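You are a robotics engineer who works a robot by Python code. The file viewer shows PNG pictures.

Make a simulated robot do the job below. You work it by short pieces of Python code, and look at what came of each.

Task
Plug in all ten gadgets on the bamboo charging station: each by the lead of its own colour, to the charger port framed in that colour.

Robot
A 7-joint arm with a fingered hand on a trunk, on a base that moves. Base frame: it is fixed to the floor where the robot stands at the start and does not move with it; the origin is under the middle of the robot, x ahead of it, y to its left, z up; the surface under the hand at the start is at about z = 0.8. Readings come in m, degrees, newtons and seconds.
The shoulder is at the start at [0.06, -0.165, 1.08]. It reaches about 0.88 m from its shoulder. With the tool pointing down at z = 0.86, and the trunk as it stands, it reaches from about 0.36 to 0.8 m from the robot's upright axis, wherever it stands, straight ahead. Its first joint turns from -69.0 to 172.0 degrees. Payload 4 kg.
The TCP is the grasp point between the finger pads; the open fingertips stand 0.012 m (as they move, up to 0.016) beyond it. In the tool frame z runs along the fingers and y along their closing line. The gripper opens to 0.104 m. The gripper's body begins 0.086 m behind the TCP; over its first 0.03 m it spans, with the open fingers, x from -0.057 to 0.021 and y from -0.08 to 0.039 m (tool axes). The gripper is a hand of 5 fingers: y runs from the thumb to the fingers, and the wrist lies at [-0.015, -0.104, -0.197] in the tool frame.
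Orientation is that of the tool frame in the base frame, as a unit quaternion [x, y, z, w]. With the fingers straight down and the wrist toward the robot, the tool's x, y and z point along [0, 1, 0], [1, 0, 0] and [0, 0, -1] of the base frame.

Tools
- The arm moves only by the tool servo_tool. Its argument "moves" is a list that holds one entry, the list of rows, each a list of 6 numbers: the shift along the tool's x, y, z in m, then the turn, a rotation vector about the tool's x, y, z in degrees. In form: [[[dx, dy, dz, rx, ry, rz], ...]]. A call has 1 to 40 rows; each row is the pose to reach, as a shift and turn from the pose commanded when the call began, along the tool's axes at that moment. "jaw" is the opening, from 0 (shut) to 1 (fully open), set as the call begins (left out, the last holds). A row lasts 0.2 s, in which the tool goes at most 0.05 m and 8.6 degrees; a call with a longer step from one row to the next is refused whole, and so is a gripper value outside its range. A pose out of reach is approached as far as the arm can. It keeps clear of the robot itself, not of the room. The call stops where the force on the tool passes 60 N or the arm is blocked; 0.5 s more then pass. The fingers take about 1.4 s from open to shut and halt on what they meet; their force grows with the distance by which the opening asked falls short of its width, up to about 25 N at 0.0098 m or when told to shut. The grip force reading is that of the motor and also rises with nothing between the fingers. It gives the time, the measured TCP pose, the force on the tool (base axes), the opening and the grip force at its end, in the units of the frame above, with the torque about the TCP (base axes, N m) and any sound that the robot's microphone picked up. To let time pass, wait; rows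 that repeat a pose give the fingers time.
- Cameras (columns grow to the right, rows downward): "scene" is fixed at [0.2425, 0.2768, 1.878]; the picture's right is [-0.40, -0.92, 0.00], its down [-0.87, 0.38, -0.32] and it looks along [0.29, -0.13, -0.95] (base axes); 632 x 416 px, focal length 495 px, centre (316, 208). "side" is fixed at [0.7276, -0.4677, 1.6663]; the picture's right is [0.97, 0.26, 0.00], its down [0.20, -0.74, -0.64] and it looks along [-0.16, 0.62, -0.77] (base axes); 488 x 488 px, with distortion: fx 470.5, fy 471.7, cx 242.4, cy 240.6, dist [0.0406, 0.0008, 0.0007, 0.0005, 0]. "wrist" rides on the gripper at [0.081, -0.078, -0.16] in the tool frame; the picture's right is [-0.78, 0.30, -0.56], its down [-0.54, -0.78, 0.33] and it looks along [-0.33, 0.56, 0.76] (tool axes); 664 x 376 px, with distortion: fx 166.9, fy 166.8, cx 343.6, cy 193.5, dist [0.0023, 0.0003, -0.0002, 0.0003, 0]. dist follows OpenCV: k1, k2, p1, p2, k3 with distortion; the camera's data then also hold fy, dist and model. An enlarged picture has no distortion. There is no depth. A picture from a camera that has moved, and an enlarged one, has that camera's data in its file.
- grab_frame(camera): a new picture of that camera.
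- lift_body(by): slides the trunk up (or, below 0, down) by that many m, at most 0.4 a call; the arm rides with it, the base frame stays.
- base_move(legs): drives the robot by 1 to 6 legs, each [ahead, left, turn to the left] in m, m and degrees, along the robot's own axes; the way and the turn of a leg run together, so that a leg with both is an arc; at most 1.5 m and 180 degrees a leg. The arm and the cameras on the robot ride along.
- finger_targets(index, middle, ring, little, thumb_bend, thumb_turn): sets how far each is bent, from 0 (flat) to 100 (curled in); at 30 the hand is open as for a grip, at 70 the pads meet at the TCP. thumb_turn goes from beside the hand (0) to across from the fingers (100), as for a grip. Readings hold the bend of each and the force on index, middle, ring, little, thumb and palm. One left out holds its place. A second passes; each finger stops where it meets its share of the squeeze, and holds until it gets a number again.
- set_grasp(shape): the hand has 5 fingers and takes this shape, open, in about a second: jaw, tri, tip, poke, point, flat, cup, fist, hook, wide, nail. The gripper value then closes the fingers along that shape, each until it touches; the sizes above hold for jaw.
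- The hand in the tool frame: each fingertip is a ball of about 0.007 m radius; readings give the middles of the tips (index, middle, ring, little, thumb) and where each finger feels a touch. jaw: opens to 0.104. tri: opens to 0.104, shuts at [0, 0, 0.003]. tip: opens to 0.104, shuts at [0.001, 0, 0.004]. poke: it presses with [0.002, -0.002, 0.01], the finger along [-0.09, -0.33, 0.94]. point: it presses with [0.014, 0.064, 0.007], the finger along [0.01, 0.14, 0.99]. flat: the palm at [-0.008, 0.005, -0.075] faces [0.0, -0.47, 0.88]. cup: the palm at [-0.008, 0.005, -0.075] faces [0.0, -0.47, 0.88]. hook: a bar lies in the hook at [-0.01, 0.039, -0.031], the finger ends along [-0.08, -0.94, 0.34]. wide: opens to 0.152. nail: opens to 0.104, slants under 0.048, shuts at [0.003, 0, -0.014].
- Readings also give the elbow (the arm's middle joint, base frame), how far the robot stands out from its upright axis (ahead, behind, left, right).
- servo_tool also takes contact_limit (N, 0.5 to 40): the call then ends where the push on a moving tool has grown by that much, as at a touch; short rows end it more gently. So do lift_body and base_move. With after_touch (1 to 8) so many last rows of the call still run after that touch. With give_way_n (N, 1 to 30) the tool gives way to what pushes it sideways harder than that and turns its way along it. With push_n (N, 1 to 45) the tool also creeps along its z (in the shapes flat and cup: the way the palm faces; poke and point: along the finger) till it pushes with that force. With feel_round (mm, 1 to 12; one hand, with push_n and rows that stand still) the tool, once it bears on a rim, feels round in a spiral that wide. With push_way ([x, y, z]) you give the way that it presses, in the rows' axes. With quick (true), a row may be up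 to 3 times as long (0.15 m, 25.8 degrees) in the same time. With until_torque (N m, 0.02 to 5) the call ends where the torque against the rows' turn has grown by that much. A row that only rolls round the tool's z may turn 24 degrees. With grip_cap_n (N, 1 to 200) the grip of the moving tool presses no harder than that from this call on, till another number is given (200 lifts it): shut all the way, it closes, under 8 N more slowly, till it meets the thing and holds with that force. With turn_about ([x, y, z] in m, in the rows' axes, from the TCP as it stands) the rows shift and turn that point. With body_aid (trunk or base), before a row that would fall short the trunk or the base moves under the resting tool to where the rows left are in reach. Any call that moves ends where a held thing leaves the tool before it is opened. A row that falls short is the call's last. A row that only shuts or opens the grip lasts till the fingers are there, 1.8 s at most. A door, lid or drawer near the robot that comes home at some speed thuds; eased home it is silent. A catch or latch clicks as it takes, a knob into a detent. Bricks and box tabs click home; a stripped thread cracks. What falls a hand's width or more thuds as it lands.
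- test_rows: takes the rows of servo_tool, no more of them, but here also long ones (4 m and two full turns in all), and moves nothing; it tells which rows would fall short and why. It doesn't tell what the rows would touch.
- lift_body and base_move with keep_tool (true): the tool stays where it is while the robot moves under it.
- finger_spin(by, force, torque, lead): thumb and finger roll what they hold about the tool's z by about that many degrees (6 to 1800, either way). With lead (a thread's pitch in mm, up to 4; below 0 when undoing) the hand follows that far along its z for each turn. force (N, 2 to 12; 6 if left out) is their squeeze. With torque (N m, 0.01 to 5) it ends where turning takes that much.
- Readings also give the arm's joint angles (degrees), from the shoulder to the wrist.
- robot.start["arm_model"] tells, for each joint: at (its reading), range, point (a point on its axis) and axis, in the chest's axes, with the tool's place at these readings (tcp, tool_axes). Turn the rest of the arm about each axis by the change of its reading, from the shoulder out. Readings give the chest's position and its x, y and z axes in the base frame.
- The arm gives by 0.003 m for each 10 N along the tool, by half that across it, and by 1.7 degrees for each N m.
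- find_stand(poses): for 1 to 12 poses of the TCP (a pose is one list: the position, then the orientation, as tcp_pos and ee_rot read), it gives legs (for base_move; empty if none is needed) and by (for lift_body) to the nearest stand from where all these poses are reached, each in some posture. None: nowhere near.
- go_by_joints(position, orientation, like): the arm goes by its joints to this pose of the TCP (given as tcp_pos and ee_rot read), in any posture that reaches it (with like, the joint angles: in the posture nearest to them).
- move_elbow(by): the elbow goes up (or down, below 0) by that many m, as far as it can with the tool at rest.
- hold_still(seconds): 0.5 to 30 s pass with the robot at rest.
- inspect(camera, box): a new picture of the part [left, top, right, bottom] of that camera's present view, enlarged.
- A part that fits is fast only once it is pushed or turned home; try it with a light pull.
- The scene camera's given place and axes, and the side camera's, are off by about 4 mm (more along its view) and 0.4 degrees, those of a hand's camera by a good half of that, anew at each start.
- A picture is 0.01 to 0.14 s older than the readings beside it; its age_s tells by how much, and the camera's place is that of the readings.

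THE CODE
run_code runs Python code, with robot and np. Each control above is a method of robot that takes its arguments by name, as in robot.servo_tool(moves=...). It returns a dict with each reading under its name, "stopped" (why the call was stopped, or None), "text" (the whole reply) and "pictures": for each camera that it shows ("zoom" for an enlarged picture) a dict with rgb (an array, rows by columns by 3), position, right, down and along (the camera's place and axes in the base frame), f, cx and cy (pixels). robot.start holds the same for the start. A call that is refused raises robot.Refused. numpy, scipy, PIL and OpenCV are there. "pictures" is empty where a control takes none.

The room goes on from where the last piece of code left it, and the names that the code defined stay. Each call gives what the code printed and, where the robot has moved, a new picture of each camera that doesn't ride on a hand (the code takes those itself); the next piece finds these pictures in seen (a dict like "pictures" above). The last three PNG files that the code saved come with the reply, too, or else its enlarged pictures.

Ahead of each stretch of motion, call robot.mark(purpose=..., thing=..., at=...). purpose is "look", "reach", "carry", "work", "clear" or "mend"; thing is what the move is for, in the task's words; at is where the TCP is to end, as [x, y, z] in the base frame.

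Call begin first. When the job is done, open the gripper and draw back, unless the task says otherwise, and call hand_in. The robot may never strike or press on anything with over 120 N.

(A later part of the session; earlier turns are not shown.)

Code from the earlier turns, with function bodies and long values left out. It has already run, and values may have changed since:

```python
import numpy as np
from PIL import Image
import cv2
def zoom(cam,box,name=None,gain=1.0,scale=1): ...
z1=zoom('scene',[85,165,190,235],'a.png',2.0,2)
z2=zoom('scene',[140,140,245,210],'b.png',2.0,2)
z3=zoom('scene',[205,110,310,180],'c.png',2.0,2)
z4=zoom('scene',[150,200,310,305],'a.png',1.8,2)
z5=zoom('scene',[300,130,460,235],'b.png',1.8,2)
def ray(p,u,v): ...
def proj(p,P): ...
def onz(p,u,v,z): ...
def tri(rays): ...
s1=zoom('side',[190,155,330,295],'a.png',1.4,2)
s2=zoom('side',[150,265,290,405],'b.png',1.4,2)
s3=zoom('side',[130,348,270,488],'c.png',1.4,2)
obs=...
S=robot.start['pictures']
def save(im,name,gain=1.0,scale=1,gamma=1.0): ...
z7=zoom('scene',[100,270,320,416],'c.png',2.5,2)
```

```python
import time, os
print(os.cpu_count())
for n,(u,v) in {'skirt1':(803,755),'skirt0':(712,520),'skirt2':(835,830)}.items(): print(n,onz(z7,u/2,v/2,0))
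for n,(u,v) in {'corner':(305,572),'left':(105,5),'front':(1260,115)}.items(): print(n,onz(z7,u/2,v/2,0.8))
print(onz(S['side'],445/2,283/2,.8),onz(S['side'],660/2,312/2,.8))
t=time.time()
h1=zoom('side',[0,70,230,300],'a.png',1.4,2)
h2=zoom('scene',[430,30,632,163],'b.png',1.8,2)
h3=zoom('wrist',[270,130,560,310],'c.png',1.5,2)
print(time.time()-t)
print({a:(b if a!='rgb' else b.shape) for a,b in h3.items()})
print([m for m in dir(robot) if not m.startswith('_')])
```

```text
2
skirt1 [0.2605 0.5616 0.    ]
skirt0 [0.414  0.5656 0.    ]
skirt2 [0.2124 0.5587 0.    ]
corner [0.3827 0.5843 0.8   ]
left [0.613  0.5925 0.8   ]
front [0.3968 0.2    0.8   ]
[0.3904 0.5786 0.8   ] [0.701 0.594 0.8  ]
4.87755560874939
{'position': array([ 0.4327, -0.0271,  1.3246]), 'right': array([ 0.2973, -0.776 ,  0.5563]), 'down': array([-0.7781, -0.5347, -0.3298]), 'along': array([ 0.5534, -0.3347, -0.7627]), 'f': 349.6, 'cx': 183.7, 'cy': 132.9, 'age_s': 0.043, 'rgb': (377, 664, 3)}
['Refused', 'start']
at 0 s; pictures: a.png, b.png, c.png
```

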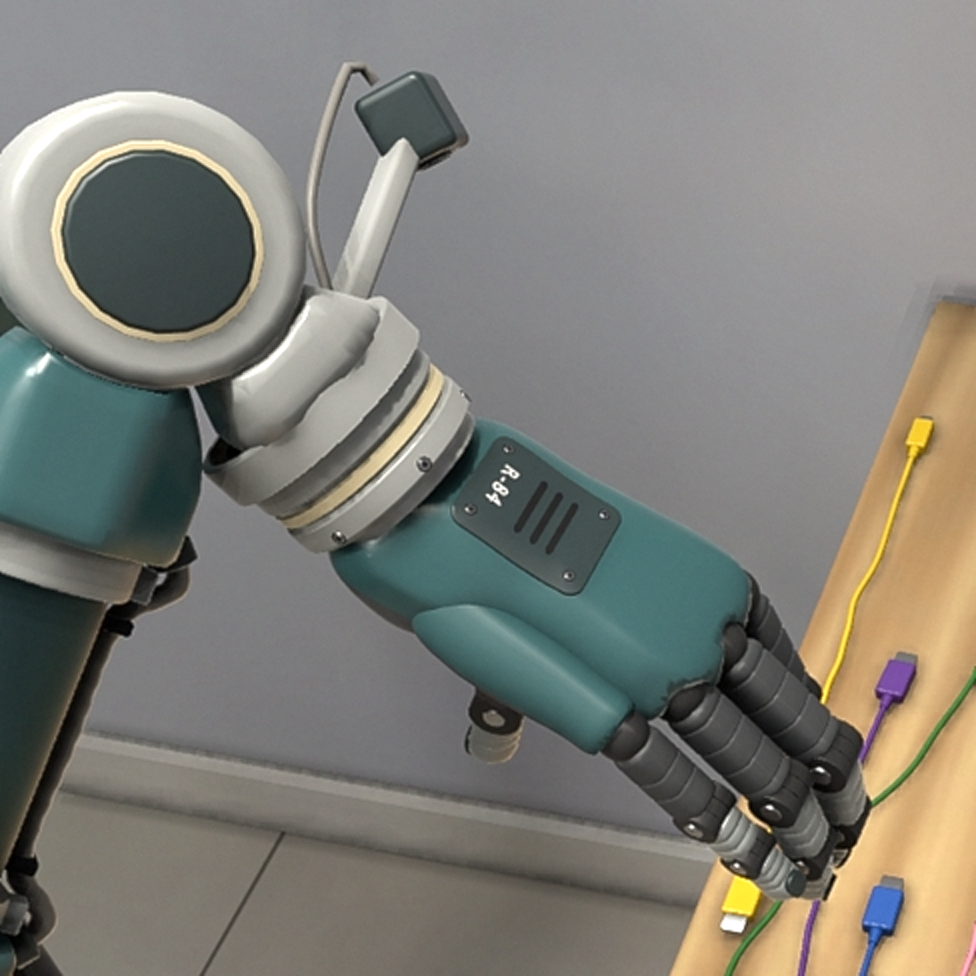

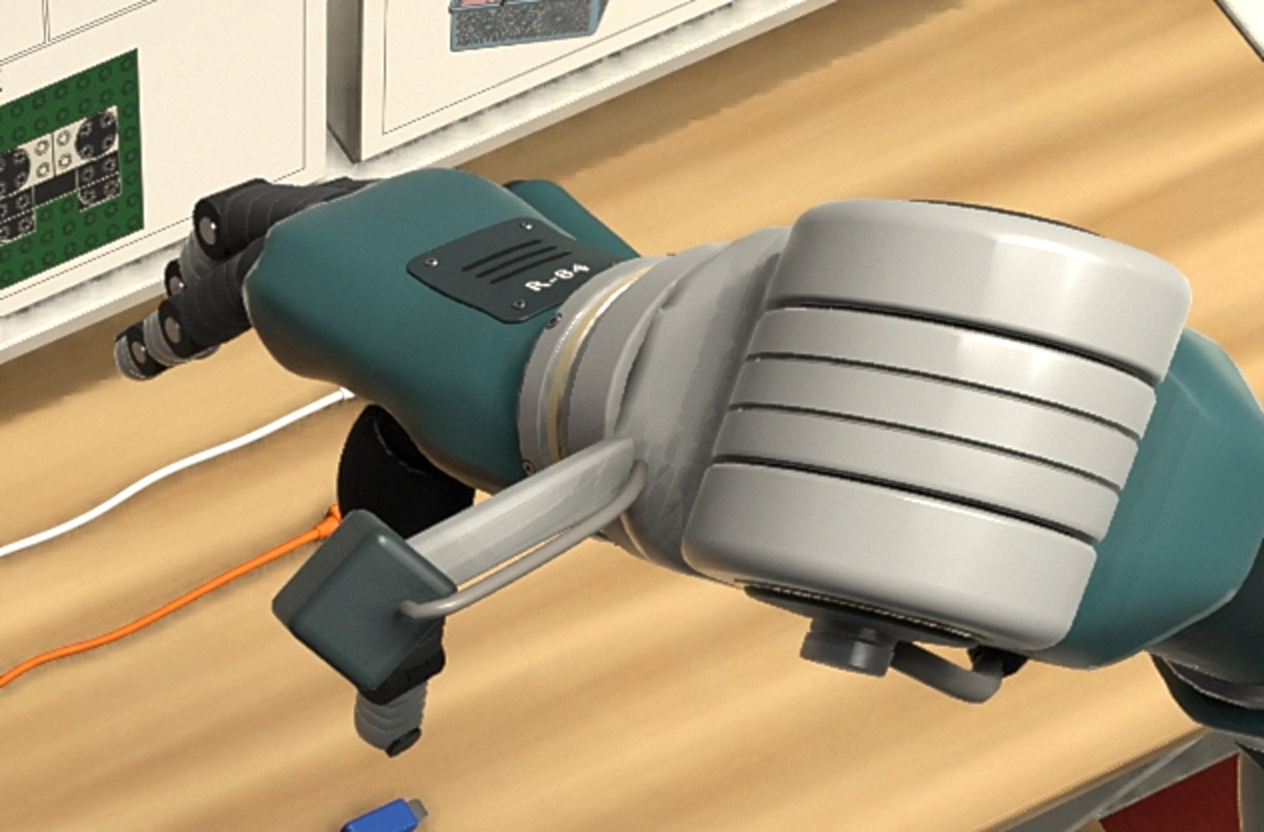

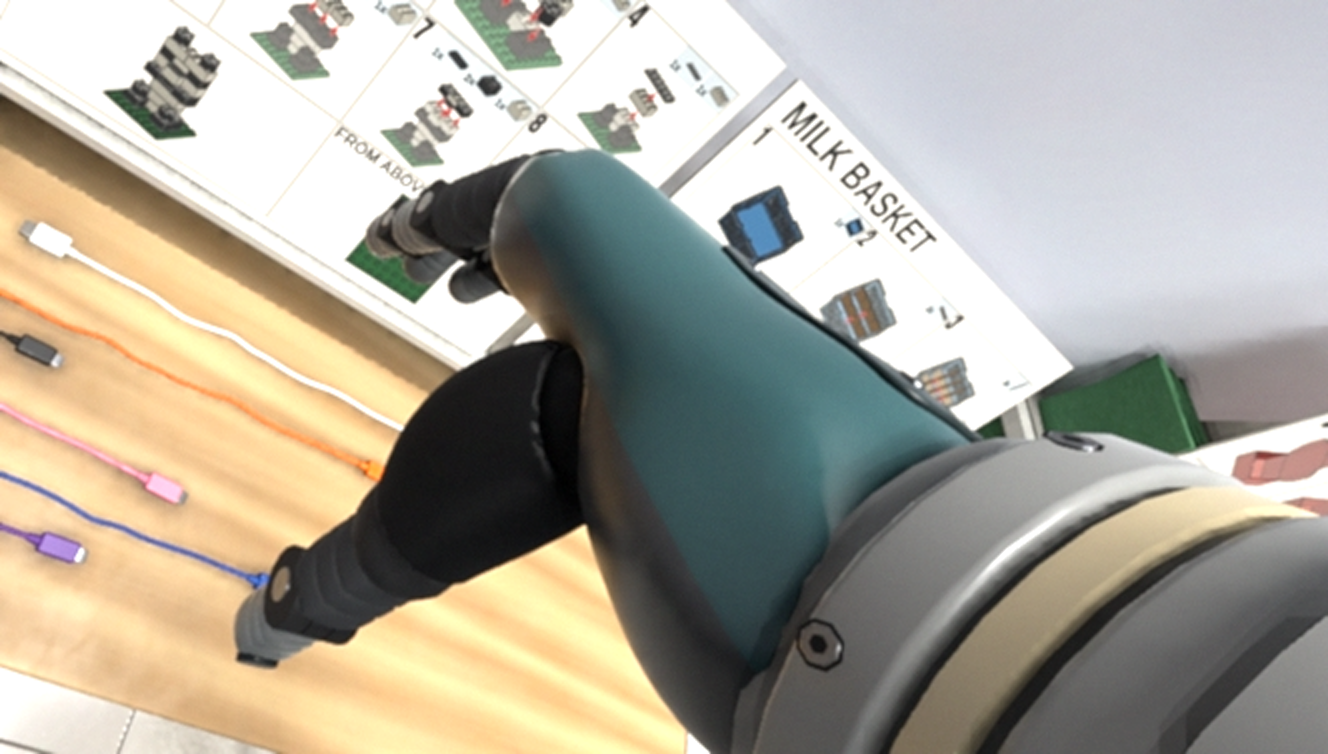

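```python
import pickle
DIM={'scene':(632,416),'side':(488,488),'wrist':(664,376)}
BASE={k:dict(v) for k,v in robot.start['pictures'].items()}
def mosaic(cam,box,k=6):
    W,H=DIM[cam]; tw,th=W/k*0.97,H/k*0.97
    l,t,r,b=box
    nx=max(1,int(np.ceil((r-l)/(tw-2)))); ny=max(1,int(np.ceil((b-t)/(th-2))))
    xs=np.linspace(l,r-tw,nx) if nx>1 else [max(0,min(W-tw,(l+r-tw)/2))]
    ys=np.linspace(t,b-th,ny) if ny>1 else [max(0,min(H-th,(t+b-th)/2))]
    tiles=[]
    for y in ys:
        for x in xs:
            tiles.append(robot.inspect(camera=cam,box=[int(round(x)),int(round(y)),int(round(x+tw)),int(round(y+th))])['pictures']['zoom'])
    B=BASE[cam]; F=B['f']*k; cx=(B['cx']-l)*k; cy=(B['cy']-t)*k
    w,h=int((r-l)*k),int((b-t)*k)
    acc=np.zeros((h,w,3),np.float32); wt=np.zeros((h,w),np.float32)
    for p in tiles:
        s=F/p['f']
        M=np.array([[s,0,cx-s*p['cx']+0.5*s-0.5],[0,s,cy-s*p['cy']+0.5*s-0.5]])
        hh,ww=p['rgb'].shape[:2]
        m=np.minimum(np.minimum(np.arange(ww)+.5,ww-.5-np.arange(ww))[None,:],np.minimum(np.arange(hh)+.5,hh-.5-np.arange(hh))[:,None]).astype(np.float32)
        a=cv2.warpAffine(p['rgb'].astype(np.float32),M,(w,h),flags=cv2.INTER_CUBIC,borderMode=cv2.BORDER_REPLICATE)
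        mm=cv2.warpAffine(m,M,(w,h))**2
        acc+=a*mm[...,None]; wt+=mm
    out={kk:np.array(tiles[0][kk]) for kk in ('position','right','down','along')}
    out.update(f=F,cx=cx,cy=cy,rgb=np.clip(acc/np.maximum(wt,1e-6)[...,None],0,255).astype(np.uint8),cam=cam,tiles=[(p['f'],p['cx'],p['cy']) for p in tiles])
    return out
t=time.time()
MS0=mosaic('scene',[55,0,520,345],6)
MD0=mosaic('side',[150,110,430,488],6)
MW0=mosaic('wrist',[0,0,440,290],6)
print(time.time()-t, MS0['rgb'].shape, MD0['rgb'].shape, MW0['rgb'].shape)
print(MW0['tiles'][:8])
pickle.dump((MS0,MD0,MW0),open('m0.pkl','wb'))
save(MW0['rgb'][:900,:1700],'a.png',1.4,0.8)
```

```text
70.35904264450073 (2070, 2790, 3) (2268, 1680, 3) (1740, 2640, 3)
[(1026.5, 2092.3, 1177.5), (1030.6, 1598.0, 1187.4), (1031.6, 1092.9, 1191.3), (1028.4, 581.7, 1189.4), (1037.7, 66.3, 1198.1), (1029.3, 2100.9, 835.0), (1029.3, 1598.8, 838.6), (1030.0, 1092.7, 840.8)]
at 0 s; pictures: a.png
```

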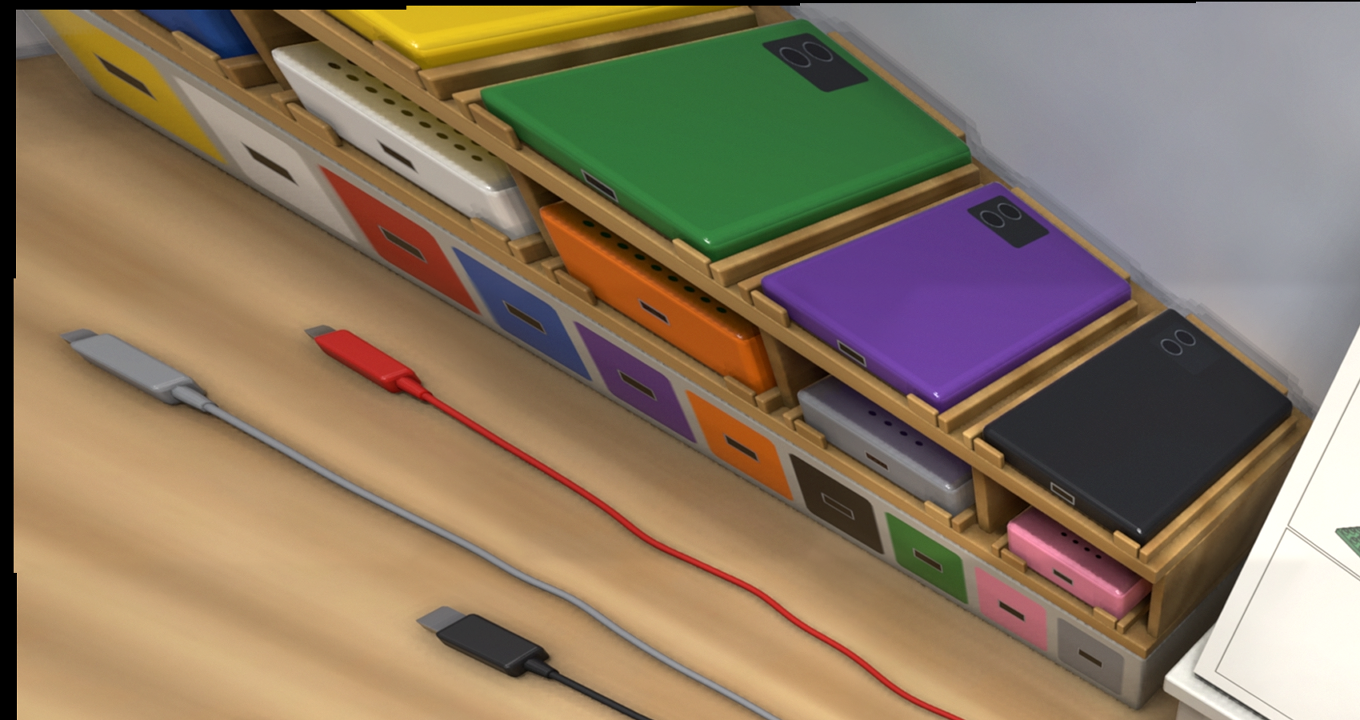

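```python
sc={'A_yellow':(z1,418,670),'A_white':(z1,643,572),'A_red':(z1,866,475),'A_blue':(z1,1087,380),'A_purple':(z2,651,582),'A_orange':(z2,867,489),'A_black':(z2,1080,396),'A_green':(z3,519,661),'A_pink':(z3,728,570),'A_grey':(z3,937,480),
'C_blue':(z1,395,525),'C_white':(z1,871,318),'C_orange':(z2,680,404),'C_grey':(z3,372,576),'C_pink':(z3,819,382),
'C_red':(z1,255,412),'C_yellow':(z1,762,195),'C_green':(z2,604,281),'C_purple':(z3,315,431),'C_black':(z3,788,230)}
wr={'A_yellow':(128,79),'A_white':(269,162),'A_red':(403,243),'A_blue':(526,315),'A_purple':(637,383),'A_orange':(741,447),'A_black':(837,506),'A_green':(928,560),'A_pink':(1012,612),'A_grey':(1090,658),
'C_white':(396,155),'C_orange':(654,310),'C_grey':(877,461),'C_pink':(1063,577),'C_green':(599,185),'C_purple':(851,353),'C_black':(1063,494)}
PORT0={}
for k,(u,v) in wr.items():
    p,a,b=sc[k]
    P,e=tri([ray(p,a/2,b/2),ray(MW0,u/.8,v/.8)]); PORT0[k]=P; print(k,P,np.round(e,4))
def rect(p,O,ex,ey,w,h,res):
    # picture of the plane through O, spanned by ex (right) and ey (down); w,h in m
    nx,ny=int(round(w/res)),int(round(h/res))
    a=(np.arange(nx)+.5-nx/2)*res; b=(np.arange(ny)+.5-ny/2)*res
    P=np.array(O)+a[None,:,None]*np.array(ex)+b[:,None,None]*np.array(ey)
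    uv=proj(p,P.reshape(-1,3)).reshape(ny,nx,2).astype(np.float32)-0.5
    return cv2.remap(p['rgb'],uv[...,0],uv[...,1],cv2.INTER_CUBIC)
yaw0=np.radians(2.1)
N=np.array([np.cos(yaw0),np.sin(yaw0),0]); L=np.array([-np.sin(yaw0),np.cos(yaw0),0]); UP=np.array([0,0,1.])
ims=[]
for p in (MS0,MW0):
    row=[]
    for k in ('A_orange','C_orange','C_green','A_black'):
        o,d=ray(sc[k][0],sc[k][1]/2,sc[k][2]/2) if p is MS0 else ray(MW0,wr[k][0]/.8,wr[k][1]/.8)
        O=o+d*np.linalg.norm(PORT0[k]-o)
        row.append(rect(p,O,-L,-UP,0.03,0.02,0.0001))
    ims.append(np.hstack(row))
save(np.vstack(ims),'a.png',1.8)
```

```text
A_yellow [0.7082 0.549  0.8286] [0.0005 0.0005]
A_white [0.7089 0.5043 0.8314] [0.0004 0.0004]
A_red [0.7105 0.4602 0.8317] [0.0005 0.0005]
A_blue [0.7119 0.416  0.8332] [0. 0.]
A_purple [0.7128 0.372  0.8344] [0.0004 0.0004]
A_orange [0.7139 0.3281 0.8349] [0.0007 0.0007]
A_black [0.7149 0.2844 0.8358] [0.0011 0.0011]
A_green [0.7162 0.2406 0.8369] [0.0009 0.0009]
A_pink [0.7174 0.1969 0.8373] [0.0014 0.0014]
A_grey [0.7174 0.1532 0.8411] [0.0013 0.0013]
C_white [0.7152 0.4413 0.8837] [0.0007 0.0007]
C_orange [0.7181 0.3509 0.8899] [0.0007 0.0007]
C_grey [0.7205 0.2611 0.8853] [0.0012 0.0012]
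C_pink [0.7222 0.1716 0.8892] [0.0015 0.0015]
C_green [0.7184 0.3515 0.944 ] [0.0011 0.0011]
C_purple [0.7208 0.2616 0.9458] [0.0015 0.0015]
C_black [0.7232 0.172  0.9475] [0.0017 0.0017]
at 0 s; pictures: a.png
```

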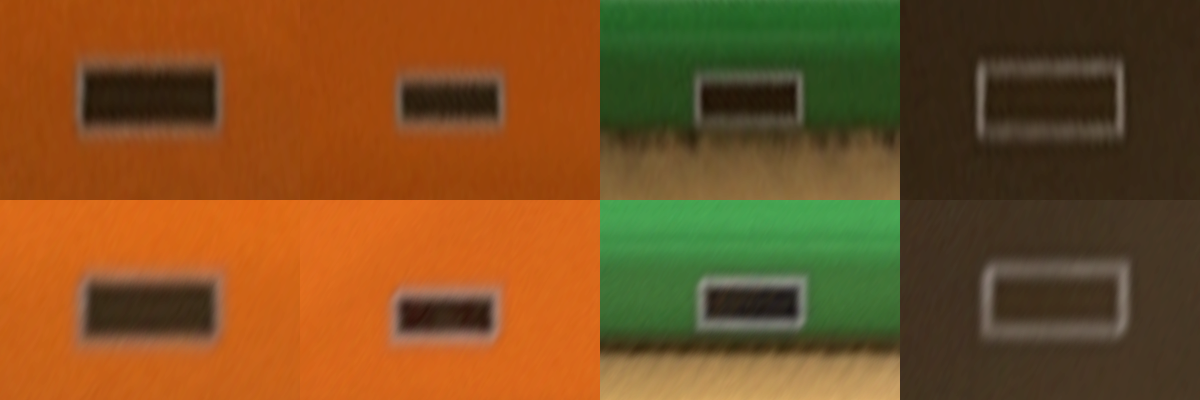

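```python
from scipy.spatial.transform import Rotation as Rot
from scipy.optimize import least_squares
AM=robot.start['arm_model']
Q0=np.array(AM['at']); QR=np.array(AM['range']); JP=np.array(AM['point']); JA=np.array(AM['axis']); JA/=np.linalg.norm(JA,axis=1)[:,None]
R_T0=np.array(AM['tool_axes']).T; u,_,vt=np.linalg.svd(R_T0); R_T0=u@vt; P_T0=np.array(AM['tcp'])
_K=[np.array([[0,-a[2],a[1]],[a[2],0,-a[0]],[-a[1],a[0],0]]) for a in JA]; _K2=[k@k for k in _K]
def fk(q,stand):
    # stand=(x,y,heading,chest z)
    h=np.radians(stand[2]); R=np.array([[np.cos(h),-np.sin(h),0],[np.sin(h),np.cos(h),0],[0,0,1.]]); t=np.array([stand[0],stand[1],stand[3]])
    pts=[];ax=[]
    for i in range(7):
        pts.append(R@JP[i]+t); ax.append(R@JA[i])
        a=np.radians(q[i]-Q0[i]); Ri=np.eye(3)+np.sin(a)*_K[i]+(1-np.cos(a))*_K2[i]
        t=t+R@(JP[i]-Ri@JP[i]); R=R@Ri
    return R@P_T0+t,R@R_T0,np.array(pts),np.array(ax)
def ik(P,R,stand,q0,iters=80,center=0.0):
    q=np.array(q0,float); mid=QR.mean(1); half=(QR[:,1]-QR[:,0])/2
    for it in range(iters):
        p,r,pts,ax=fk(q,stand)
        e=np.r_[P-p,0.3*Rot.from_matrix(R@r.T).as_rotvec()]
        J=np.vstack([np.cross(ax,p-pts).T,0.3*ax.T])
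        Jp=J.T@np.linalg.inv(J@J.T+1e-4*np.eye(6))
        dq=np.degrees(Jp@e)
        if center and it<iters-10:
            x=(q-mid)/half; g=-center*x**5*half/100
            dq+=(np.eye(7)-Jp@J)@g
        m=np.abs(dq).max()
        if m>15: dq*=15/m
        q=np.clip(q+dq,QR[:,0],QR[:,1])
        if m<1e-3: break
    p,r,_,_=fk(q,stand)
    return q,np.linalg.norm(P-p)+0.3*Rot.from_matrix(R@r.T).magnitude()
def gripR(yaw,tilt,g):
    # plug points along yaw (deg); the hand leans back from the plug's tip by tilt; g=1 index side forward, g=2 little-finger side forward
    a=np.radians(yaw);t=np.radians(tilt)
    p=np.array([np.cos(a),np.sin(a),0]); l=np.array([-np.sin(a),np.cos(a),0])
    z=np.sin(t)*p-np.cos(t)*UP; y=-l if g==1 else l
    return np.stack([np.cross(y,z),y,z],1)
def margin(q): return np.minimum(q-QR[:,0],QR[:,1]-q).min()
rng=np.random.default_rng(0)
def sols(P,R,stand,n=12):
    out=[]
    for i in range(n):
        q0=np.array([60,40,-40,80,0,0,0])+rng.uniform(-1,1,7)*np.array([40,30,50,30,150,80,150])
        q,e=ik(np.array(P),R,stand,q0,center=30)
        if e<1e-3 and not any(np.abs(q-o).max()<25 for o in out): out.append(q)
    return sorted(out,key=lambda q:-margin(q))
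print(fk(Q0,(0,0,0,1.08))[0])
tests={'insG2 yellow':([.69,.549,.83],gripR(2,45,2)),'insG2 red':([.69,.46,.83],gripR(2,45,2)),'insG1 purple':([.695,.372,.83],gripR(2,35,1)),'insG1 grey':([.7,.153,.83],gripR(2,35,1)),
'pickG2 redA':([.658,.074,.807],gripR(-88,45,2)),'pickG2 yellowA':([.41,.08,.807],gripR(-85,45,2)),'pickG2 blueA':([.5,.085,.807],gripR(92,45,2)),'pickG1 purpleA':([.46,.24,.807],gripR(92,35,1)),
'pickG1 greyA':([.613,.097,.807],gripR(-88,35,1)),'pickG1 greenA':([.447,-.04,.807],gripR(-80,35,1)),'pickG1 back':([.45,.2,.807],gripR(180,35,1)),'pickG2 back':([.45,.3,.807],gripR(180,45,2))}
for stand in [(0.08,0.28,0,1.25),(0.08,0.28,0,1.38)]:
    print(stand)
    for k,(P,R) in tests.items():
        for q in sols(P,R,stand)[:2]:
            print('  ',k,np.round(q),round(margin(q)),np.round(fk(q,stand)[2][3],2))
```

```text
[ 0.5049 -0.1026  1.1666]
(0.08, 0.28, 0, 1.25)
   insG2 yellow [ 49.  -6. -73.  57.  26. -29. -36.] 17 [0.39 0.17 1.03]
   insG2 yellow [  74.   -9. -120.   57. -164.   18. -153.] 0 [0.45 0.19 1.15]
   insG2 red [ 43.   7. -66.  72.  31. -33. -46.] 30 [0.37 0.09 1.01]
   insG2 red [  33.    1.  -49.   72. -150.   39.  116.] 14 [0.34 0.13 0.97]
   insG1 purple [  72.  -15. -120.   49. -128.   89.   -0.] 8 [0.44 0.22 1.14]
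   insG1 grey [  79.   18. -123.   81. -138.   84.    5.] 24 [0.46 0.03 1.18]
   insG1 grey [ 19.  -8. -14.  81. -47. -80. 115.] 15 [0.26 0.17 0.94]
   pickG2 redA [ 27.  22. -47.  85. -21. -83.  26.] 32 [0.3  0.   0.97]
   pickG2 yellowA [  -8.   34.  -48.  125.  140.   95. -149.] 19 [ 0.11 -0.06  0.96]
   pickG2 yellowA [-25.  13. -25. 125. -51. -75.  12.] 19 [0.01 0.05 0.94]
   pickG2 blueA [ 58.  47. -90.  65. -54.  93.  -9.] 22 [ 0.35 -0.12  1.12]
   pickG2 blueA [ 75. -11. 122.  65.  75. 106. -73.] 9 [0.46 0.17 1.15]
   pickG1 purpleA [-11.  36. -27. 120.  28. -42.  47.] 24 [ 0.1  -0.08  0.97]
   pickG1 purpleA [  2.  49. -46. 120.  16. -35.  72.] 24 [ 0.16 -0.13  1.02]
   pickG1 greyA [  67.    2. -107.   24.  -96.  109.   36.] 6 [0.45 0.13 1.11]
   pickG1 greyA [  65.    2.  -99.   25.   77. -111. -144.] 4 [0.45 0.12 1.1 ]
   pickG1 greenA [  70.   43. -115.   92. -101.  102.   58.] 13 [ 0.38 -0.1   1.16]
   pickG1 greenA [  68.   44. -112.   92.   78. -103. -122.] 12 [ 0.37 -0.11  1.15]
   pickG1 back [ 57.  42. -91.  82. -58.  68. 124.] 47 [ 0.36 -0.09  1.11]
   pickG1 back [ 38.  38. -61.  82. 103. -82. -50.] 33 [ 0.32 -0.08  1.04]
   pickG2 back [  70.   -5. -118.   56.  -76.  111.  -41.] 4 [0.45 0.16 1.13]
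(0.08, 0.28, 0, 1.38)
   insG2 red [ 49.  -2. -95.  42.   9.  -5.  -3.] 21 [0.39 0.15 1.16]
   insG2 red [ 45.  -2. -84.  42.  38.  -7. -44.] 21 [0.38 0.15 1.14]
   insG1 grey [  63.    9. -125.   55. -143.   71.    5.] 21 [0.43 0.08 1.22]
   insG1 grey [ 20.  -9. -10.  55. -56. -63. 133.] 14 [0.27 0.18 1.07]
   pickG2 redA [ 24.  12. -43.  58. -34. -63.  37.] 35 [0.29 0.06 1.08]
   pickG2 redA [  19.    5.  -28.   58.  134.   58. -150.] 22 [0.27 0.1  1.07]
   pickG2 yellowA [-17.  19. -35.  99. -54. -70.  37.] 42 [0.06 0.02 1.07]
   pickG2 yellowA [ -13.   25.  -43.   99.  131.   75. -138.] 33 [ 0.08 -0.01  1.07]
   pickG2 blueA [ 47.  26. -85.  25. -61.  96. -30.] 19 [ 0.37 -0.01  1.17]
   pickG2 blueA [  43.   25.  -65.   24.  100. -100.  151.] 15 [ 0.36 -0.01  1.15]
   pickG1 purpleA [-11.  27. -28.  95.  37. -25.  25.] 49 [ 0.09 -0.03  1.08]
   pickG1 purpleA [ -1.  38. -48.  95.  15. -18.  63.] 49 [ 0.15 -0.08  1.1 ]
   pickG1 greenA [  53.   32. -109.   66. -109.   93.   50.] 22 [ 0.37 -0.05  1.2 ]
   pickG1 greenA [  50.   33. -104.   66.   67.  -95. -131.] 20 [ 0.36 -0.05  1.19]
   pickG1 back [ 43.  28. -83.  53. -64.  71. 108.] 44 [ 0.35 -0.02  1.16]
   pickG1 back [ 32.  24. -56.  53.  93. -82. -69.] 33 [ 0.32 -0.01  1.12]
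at 0 s; pictures: none, as the robot has not moved
```

```python
tests.update({'pickG1 pinkC':([.55,-.14,.807],gripR(-90,40,1)),'pickG2 pinkC':([.55,-.14,.807],gripR(-90,45,2)),'topG2 red':([.695,.53,.942],gripR(2,45,2)),'topG1 green':([.7,.35,.942],gripR(2,35,1)),'insG2 grey':([.7,.153,.83],gripR(2,45,2)),'pickG1 whiteA':([.665,-.014,.807],gripR(92,35,1)),'pickG2 yelC':([.41,.45,.807],gripR(92,45,2))})
t=time.time()
res={}
for stand in [(0.10,0.28,2,1.28),(0.08,0.27,15,1.28),(0.07,0.26,30,1.28),(0.08,0.27,15,1.36),(0.07,0.26,30,1.36)]:
    res[stand]=[]
    for k,(P,R) in tests.items():
        s=sols(P,R,stand,6); res[stand].append(round(margin(s[0])) if s else -1)
print(list(res.keys()))
for i,k in enumerate(tests): print(k.ljust(16),[res[s][i] for s in res])
print(time.time()-t)
```

```text
[(0.1, 0.28, 2, 1.28), (0.08, 0.27, 15, 1.28), (0.07, 0.26, 30, 1.28), (0.08, 0.27, 15, 1.36), (0.07, 0.26, 30, 1.36)]
insG2 yellow     [19, 31, 43, 24, 41]
insG2 red        [33, 42, 59, 37, 52]
insG1 purple     [10, 24, 24, 16, 10]
insG1 grey       [23, 22, 20, 20, 19]
pickG2 redA      [33, 40, 35, 37, 40]
pickG2 yellowA   [23, 21, 19, 37, 30]
pickG2 blueA     [25, 29, 35, 28, 34]
pickG1 purpleA   [26, 25, 23, 41, 34]
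pickG1 greyA     [9, 8, 16, -1, 21]
pickG1 greenA    [15, 17, 22, 22, 30]
pickG1 back      [49, 52, 54, 53, 60]
pickG2 back      [6, 9, 12, 10, 14]
pickG1 pinkC     [15, 17, 21, 22, 33]
pickG2 pinkC     [43, 37, 39, 51, 49]
topG2 red        [26, 37, 46, 36, 52]
topG1 green      [18, 5, 17, 7, 22]
insG2 grey       [59, 57, 53, 70, 68]
pickG1 whiteA    [55, 56, 64, 46, 48]
pickG2 yelC      [41, 52, 52, 45, 58]
12.520158052444458
at 0 s; pictures: none, as the robot has not moved
```

```python
LOG=[]
CUR={}
def upd(r,show=True):
    global CUR
    CUR={k:v for k,v in r.items() if k!='pictures'}
    LOG.append(CUR)
    if show:
        print('t',r['time'],'stop',r['stopped'],'tcp',r['tcp_pos'],'F',r['ft_force'],'w',r['width'],'gf',r['grasp_force'],'ff',r['finger forces'],'q',np.round(r['joint angles']))
    return r
robot.mark(purpose='reach',thing="grey lead's charger plug",at=[0.57,0.35,1.16])
r=upd(robot.base_move(legs=[[0.109,0.213,25]]))
print(r['text'])
r=upd(robot.lift_body(by=0.22,keep_tool=True))
r=upd(robot.set_grasp(shape='nail'))
print(r['text'])
```

```text
t 2.2 stop None tcp [0.5693, 0.3485, 1.164] F [0.6, -0.5, -0.6] w 0.1038 gf 0.0 ff [0.0, 0.1, 0.0, 0.0, 0.0, 0.1] q [ 104.   37.  -56.  102. -105.  112. -124.]
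time: 2.2
tcp_pos: [0.5693, 0.3485, 1.164]
ee_rot: [0.537, 0.843, -0.002, -0.002]
ft_force: [0.6, -0.5, -0.6]
torque: [-0.03, 0.01, -0.03]
width: 0.1038
grasp_force: 0.0
shape: jaw
bend: [30.0, 30.0, 30.0, 30.0, 30.0, 97.0]
finger forces: [0.0, 0.1, 0.0, 0.0, 0.0, 0.1]
fingertips: [[0.0054, 0.0582, 0.0031], [-0.0111, 0.0593, 0.0042], [-0.0283, 0.0594, 0.0004], [-0.0431, 0.057, -0.0194], [-0.0006, -0.0586, 0.0019]]
joint angles: [104.4, 37.3, -56.2, 101.9, -104.6, 112.2, -123.6]
elbow: [0.5062, 0.0429, 1.1602]
trunk travel left (down, up): [-0.575, 0.335]
robot x, y, heading: [0.0586, 0.2283, 24.8]
stands out: [0.588, 0.24, 0.24, 0.439]
chest position: [0.0645, 0.2283, 1.0797]
chest axes: [[0.9065, 0.4223, -0.0028], [-0.4222, 0.9065, 0.002], [0.0034, -0.0006, 1.0]]
t 6.2 stop None tcp [0.5694, 0.348, 1.1636] F [-0.3, 0.2, -0.6] w 0.1038 gf 0.2 ff [0.0, 0.1, 0.1, 0.0, 0.0, 0.0] q [  80.   48.  -66.  123. -122.   94. -114.]
t 7.0 stop None tcp [0.5692, 0.348, 1.1641] F [0.2, -0.6, 0.1] w 0.0977 gf 0.2 ff [0.0, 0.1, 0.0, 0.0, 0.0, 0.0] q [  80.   48.  -66.  123. -122.   94. -114.]
time: 7.0
tcp_pos: [0.5692, 0.348, 1.1641]
ee_rot: [0.537, 0.843, -0.001, -0.002]
ft_force: [0.2, -0.6, 0.1]
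torque: [0.0, -0.02, 0.03]
width: 0.0977
grasp_force: 0.2
shape: nail
bend: [31.0, 92.0, 93.0, 92.0, 30.0, 97.0]
finger forces: [0.0, 0.1, 0.0, 0.0, 0.0, 0.0]
fingertips: [[0.0001, 0.0579, 0.0017], [-0.0092, -0.0031, -0.047], [-0.0264, -0.0068, -0.0537], [-0.037, -0.0086, -0.0537], [-0.0006, -0.0586, 0.0019]]
joint angles: [80.0, 48.2, -65.9, 122.6, -122.1, 94.5, -113.5]
elbow: [0.5029, -0.0105, 1.2653]
trunk travel left (down, up): [-0.795, 0.115]
robot x, y, heading: [0.0586, 0.2287, 24.8]
stands out: [0.578, 0.24, 0.24, 0.483]
chest position: [0.0635, 0.2289, 1.2983]
chest axes: [[0.9065, 0.4222, -0.0024], [-0.4222, 0.9065, 0.0026], [0.0033, -0.0013, 1.0]]
at 7 s; pictures: scene, side
```

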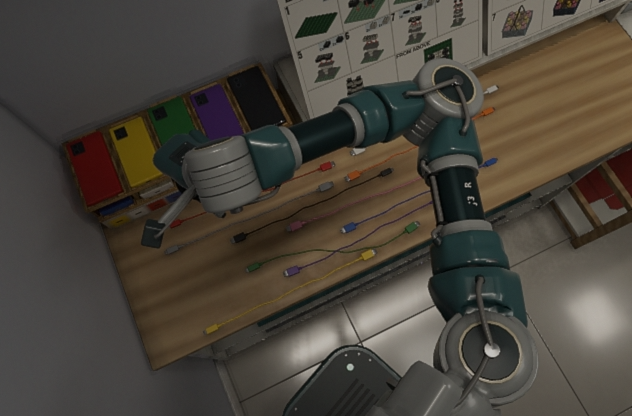

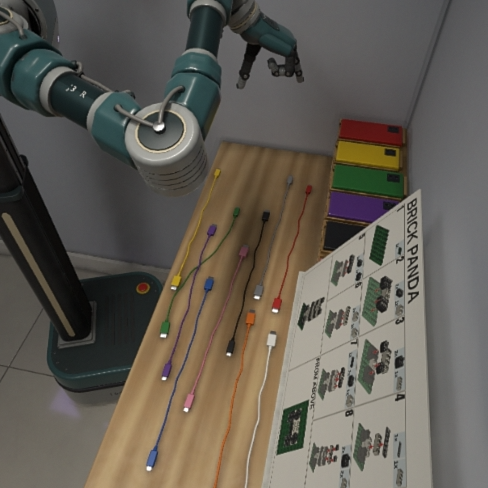

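```python
def pose(r=None):
    r=r or CUR
    return np.array(r['tcp_pos'],float),Rot.from_quat(r['ee_rot']).as_matrix()
h1=zoom('side',[210,0,320,110],'a.png',1.8,2)
w=robot.grab_frame(camera='wrist')['pictures']['wrist']; save(w['rgb'],'b.png',1.4,2)
MW1=mosaic('wrist',[120,0,560,376],4); MW1['cur']=dict(CUR)
MW0['cur']={k:v for k,v in robot.start.items() if k!='pictures'}
save(MW1['rgb'],'c.png',1.4,0.7)
for m in (MW0,MW1):
    P,R=pose(m['cur']); print(R.T@(m['position']-P), R.T@m['right'],R.T@m['down'],R.T@m['along'])
```

```text
[ 0.0814 -0.0787 -0.1606] [-0.7744  0.2957 -0.5593] [-0.5356 -0.7772  0.3305] [-0.3369  0.5556  0.7602]
[ 0.081  -0.0789 -0.1598] [-0.7767  0.2941 -0.557 ] [-0.5339 -0.7768  0.3344] [-0.3343  0.557   0.7603]
at 11 s; pictures: a.png, b.png, c.png
```

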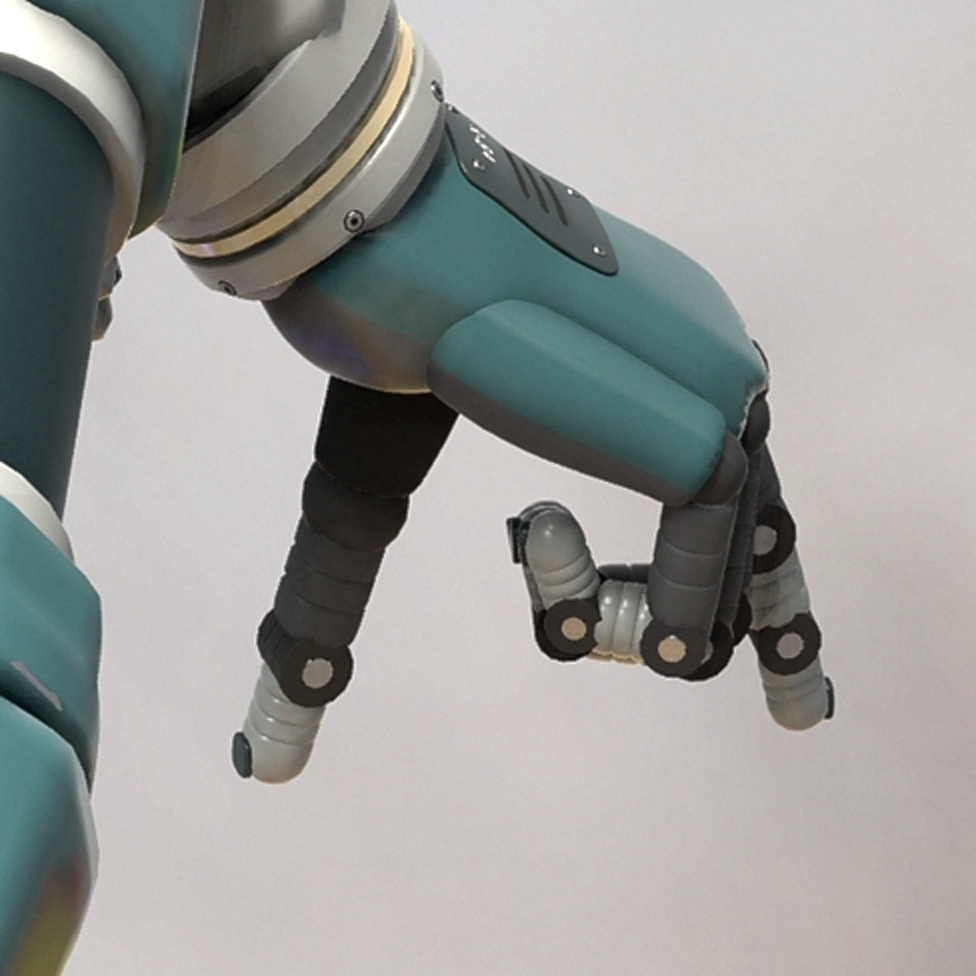

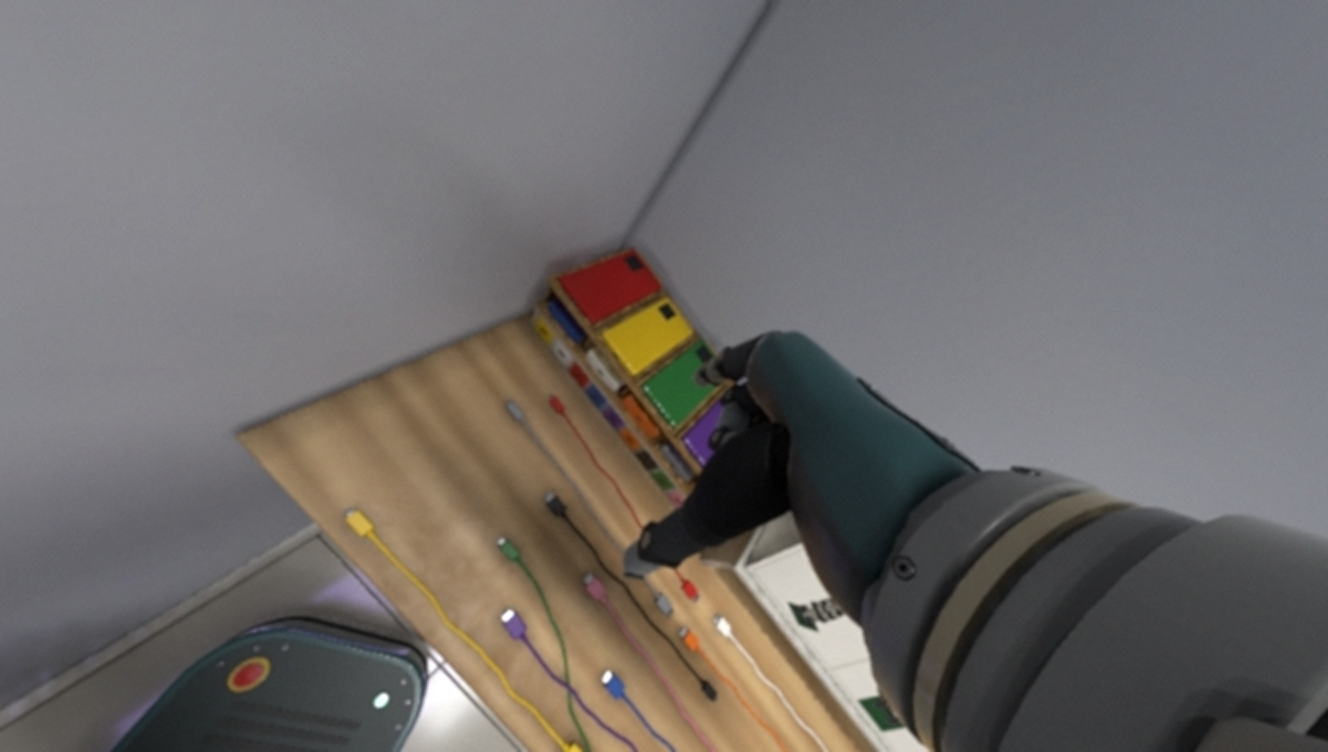

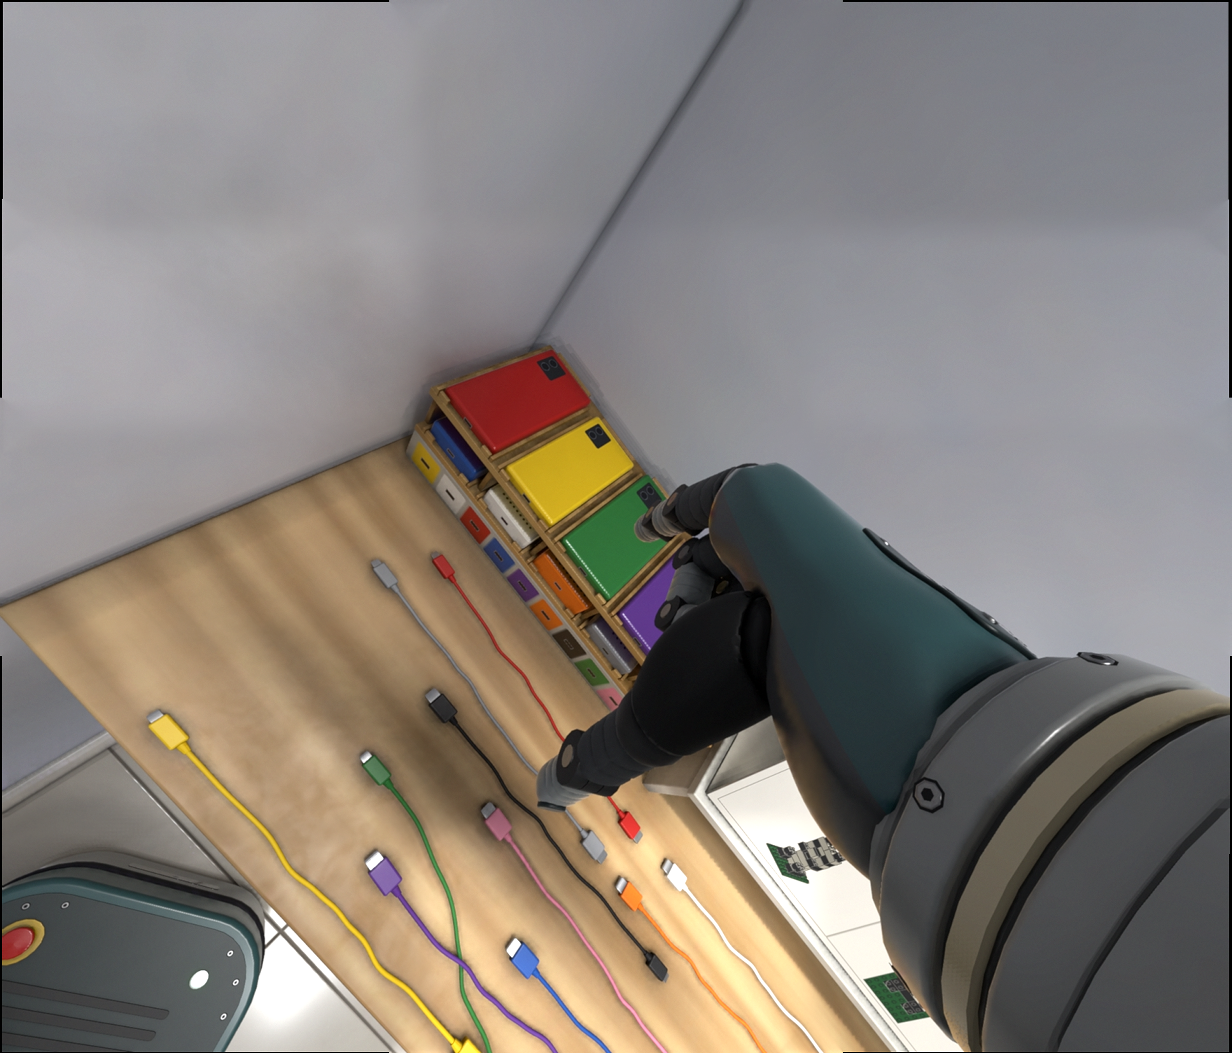

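```python
def crop(p,P,half,size=300):
    # virtual view centred on P, half-width in m
    P=np.array(P,float); d=P-p['position']; dist=np.linalg.norm(d); d/=dist
    ex=np.array(p['right'])-d*(d@np.array(p['right'])); ex/=np.linalg.norm(ex); ey=np.cross(d,ex)
    return rect(p,P,ex,ey,2*half,2*half,2*half/size)
PL0={}
for k,o in obs.items(): PL0[k]=tri([ray(p,u/2,v/2) for p,u,v in o])[0]
rows=[]
for k in ('purpleA','greenC','redA'):
    rows.append(np.hstack([crop(p,PL0[k],0.03,330) for p in (MS0,MD0,MW0,MW1)]))
save(np.vstack(rows),'a.png',1.6)
```

```text
at 11 s; pictures: a.png
```

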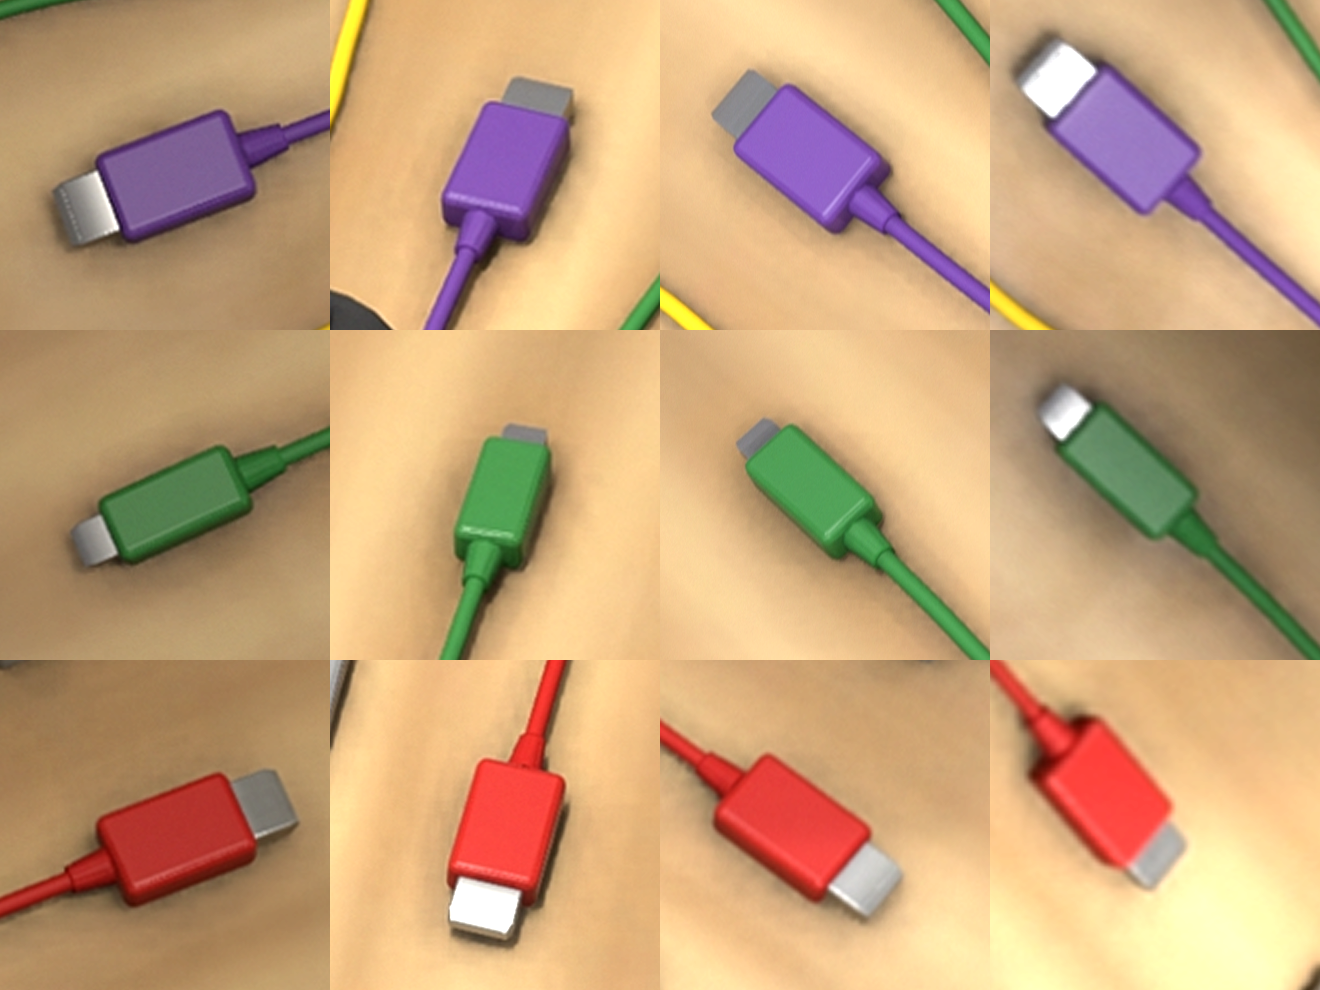

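```python
from scipy.ndimage import gaussian_filter1d
DIMS={'A':dict(a=.0125,b=.008,c=.0042,r=.0014,sl=.009,sb=.006,sc=.0022),'C':dict(a=.0125,b=.006,c=.004,r=.0014,sl=.007,sb=.0042,sc=.0014)}
_d=[]
for i in range(5):
    for j in range(5-i):
        v=np.array([i,j,4-i-j],float); _d.append(v/np.linalg.norm(v))
_d=np.array(_d); _sg=np.array([[x,y,z] for x in(-1,1) for y in(-1,1) for z in(-1,1)])
def plug_parts(D):
    body=(_sg[:,None,:]*(np.array([D['a'],D['b'],D['c']])-D['r']+D['r']*_d[None])).reshape(-1,3)
    ch=D.get('ch',0.0006); cl=D.get('cl',0.0015)
    sh=np.array([[x,y*(D['sb']-k),z*(D['sc']-k)] for x,k in((D['a'],0),(D['a']+D['sl']-cl,0),(D['a']+D['sl'],ch)) for y in(-1,1) for z in(-1,1)])
    an=np.linspace(0,2*np.pi,12,endpoint=False)
    rel=np.array([[x,r*np.cos(t),r*np.sin(t)] for x,r in((-D['a'],.003),(-D['a']-.008,.0021)) for t in an])
    return [body,sh,rel]
def outline(p,D,P,R,step=0.0008,parts=(0,1)):
    X=plug_parts(D); U=[proj(p,x@R.T+P) for x in X]
    H=[cv2.convexHull(u.astype(np.float32),returnPoints=False)[:,0] for u in U]
    scale=p['f']/((P-p['position'])@p['along']); out=[]
    camx=(R.T@(p['position']-P))[0]
    for k in parts:
        h=H[k]; u=U[k]; c=u[h].mean(0); acc=0
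        for i,j in zip(h,np.roll(h,-1)):
            e=u[j]-u[i]; l=np.linalg.norm(e)
            if l<1e-6: continue
            n=np.array([e[1],-e[0]])/l
            if n@(u[i]-c)<0: n=-n
            s=acc
            while s<l:
                t=s/l; q=u[i]+t*e
                if all(cv2.pointPolygonTest(U[m][H[m]].astype(np.float32),(float(q[0]),float(q[1])),True)<-0.0006*scale for m in range(3) if m!=k):
                    out.append((k,i,j,t,q[0],q[1],n[0],n[1]))
                s+=step*scale
            acc=s-l
    return np.array(out),scale
def feat(rgb,wl=0.35):
    l=np.log(rgb.astype(np.float32)+12); m=l.mean(-1,keepdims=True)
    return np.concatenate([l-m,wl*m],-1)
def edges(p,O,scale,rng_m,sig_m=0.00025):
    rp=rng_m*scale+3*max(1,sig_m*scale); s=np.arange(-rp,rp+.01,0.25)
    q=O[:,4:6];n=O[:,6:8];tg=np.stack([-n[:,1],n[:,0]],1)
    prof=0
    for w in (-1,0,1):
        uv=(q[:,None,:]+s[None,:,None]*n[:,None,:]+w*0.0003*scale*tg[:,None,:]-0.5).astype(np.float32)
        prof=prof+cv2.remap(p['rgb'],uv[...,0],uv[...,1],cv2.INTER_LINEAR).astype(np.float32)/3
    # edge place from linear mixing of colours; the choice of edge from chroma
    sg=max(0.8,sig_m*scale)*4
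    g=np.linalg.norm(gaussian_filter1d(feat(prof),sg,axis=1,order=1),axis=-1)*sg
    gw=g*np.exp(-0.5*(s/(rng_m*scale*1.3))**2)*(np.abs(s)<=rng_m*scale)
    k=gw.argmax(1); ar=np.arange(len(k))
    ch=prof/(prof.sum(-1,keepdims=True)+20)
    g2=np.linalg.norm(gaussian_filter1d(np.concatenate([ch,0.08*np.log(prof.mean(-1,keepdims=True)+12)],-1),sg,axis=1,order=1),axis=-1)
    near=np.abs(s[None,:]-s[k][:,None])<=1.0
    k=(g2*near).argmax(1)
    return q+s[k][:,None]*n, g[ar,k]
def opts3d(O,D):
    X=plug_parts(D); out=np.zeros((len(O),3))
    for k in (0,1,2):
        m=O[:,0]==k
        if m.any(): out[m]=X[k][O[m,1].astype(int)]*(1-O[m,3:4])+X[k][O[m,2].astype(int)]*O[m,3:4]
    return out
def Rz(a): return Rot.from_euler('z',a,degrees=True).as_matrix()
def inview(p,P,m=30):
    if (P-p['position'])@p['along']<0.02: return False
    u,v=proj(p,P)[0]; h,w=p['rgb'].shape[:2]; return m<u<w-m and m<v<h-m
def fit_shift(p,D,P,R,rngs=(0.005,0.003,0.0015,0.0008,0.0006),yawfree=True):
    P=P.copy()
    for rg in rngs:
        O,sc_=outline(p,D,P,R); q,g=edges(p,O,sc_,rg); X=opts3d(O,D); w=np.clip(g/0.08,0,1)*np.where(O[:,0]==0,1,.6)
        def res(x): return w*((proj(p,X@(Rz(x[2]*yawfree)@R).T+P+np.array([x[0],x[1],0])*1e-3)-q)*O[:,6:8]).sum(1)/sc_*1e3
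        s=least_squares(res,[0,0,0],loss='cauchy',f_scale=rg*300)
        P=P+np.array([s.x[0],s.x[1],0])*1e-3; R=Rz(s.x[2]*yawfree)@R
    return P,R,np.median(np.abs(s.fun)),(O,q,w,sc_)
def draw(p,D,P,R,half=0.03,size=330,gain=1.5,extra=None):
    d=P-p['position']; dist=np.linalg.norm(d); d=d/dist
    ex=np.array(p['right'])-d*(d@np.array(p['right'])); ex/=np.linalg.norm(ex); ey=np.cross(d,ex)
    im=np.clip(rect(p,P,ex,ey,2*half,2*half,2*half/size).astype(float)*gain,0,255).astype(np.uint8)
    v=dict(position=p['position'],right=ex,down=ey,along=d,f=dist/(2*half/size),cx=size/2,cy=size/2)
    if D is not None:
        O,_=outline(v,D,P,R,step=2*half/size*5)
        for o in O: cv2.circle(im,(int((o[4]-.5)*16),int((o[5]-.5)*16)),12,(0,255,255),-1,cv2.LINE_AA,4)
    if extra is not None:
        for u in proj(v,np.array(extra)): cv2.circle(im,(int((u[0]-.5)*16),int((u[1]-.5)*16)),24,(255,0,255),-1,cv2.LINE_AA,4)
    return im
YAW0={'redC':92,'greyC':92,'blackA':92,'greenC':92,'purpleA':92,'pinkA':92,'blueA':92,'greyA':-88,'redA':-88,'orangeA':92,'whiteA':92,'blackC':-88,'purpleC':-88,'greenA':-78,'pinkC':-88}
VIEWS=[MS0,MD0,MW0,MW1]; FITS={}
ims=[]
for k in PL0:
    for i,p in enumerate(VIEWS):
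        P=PL0[k]-[0,0,.004]
        if not inview(p,P,60): continue
        FITS[k,i]=fit_shift(p,DIMS[k[-1]],P,Rz(YAW0[k]))
        ims.append(draw(p,DIMS[k[-1]],*FITS[k,i][:2],half=0.025,size=160))
        cv2.putText(ims[-1],f'{k}{i} {FITS[k,i][2]:.2f}',(2,12),0,0.4,(0,0,0))
def grid(ims,n):
    ims=list(ims)+[np.zeros_like(ims[0])]*((-len(ims))%n)
    return np.vstack([np.hstack(ims[i:i+n]) for i in range(0,len(ims),n)])
save(grid(ims,8),'a.png')
```

```text
at 11 s; pictures: a.png
```

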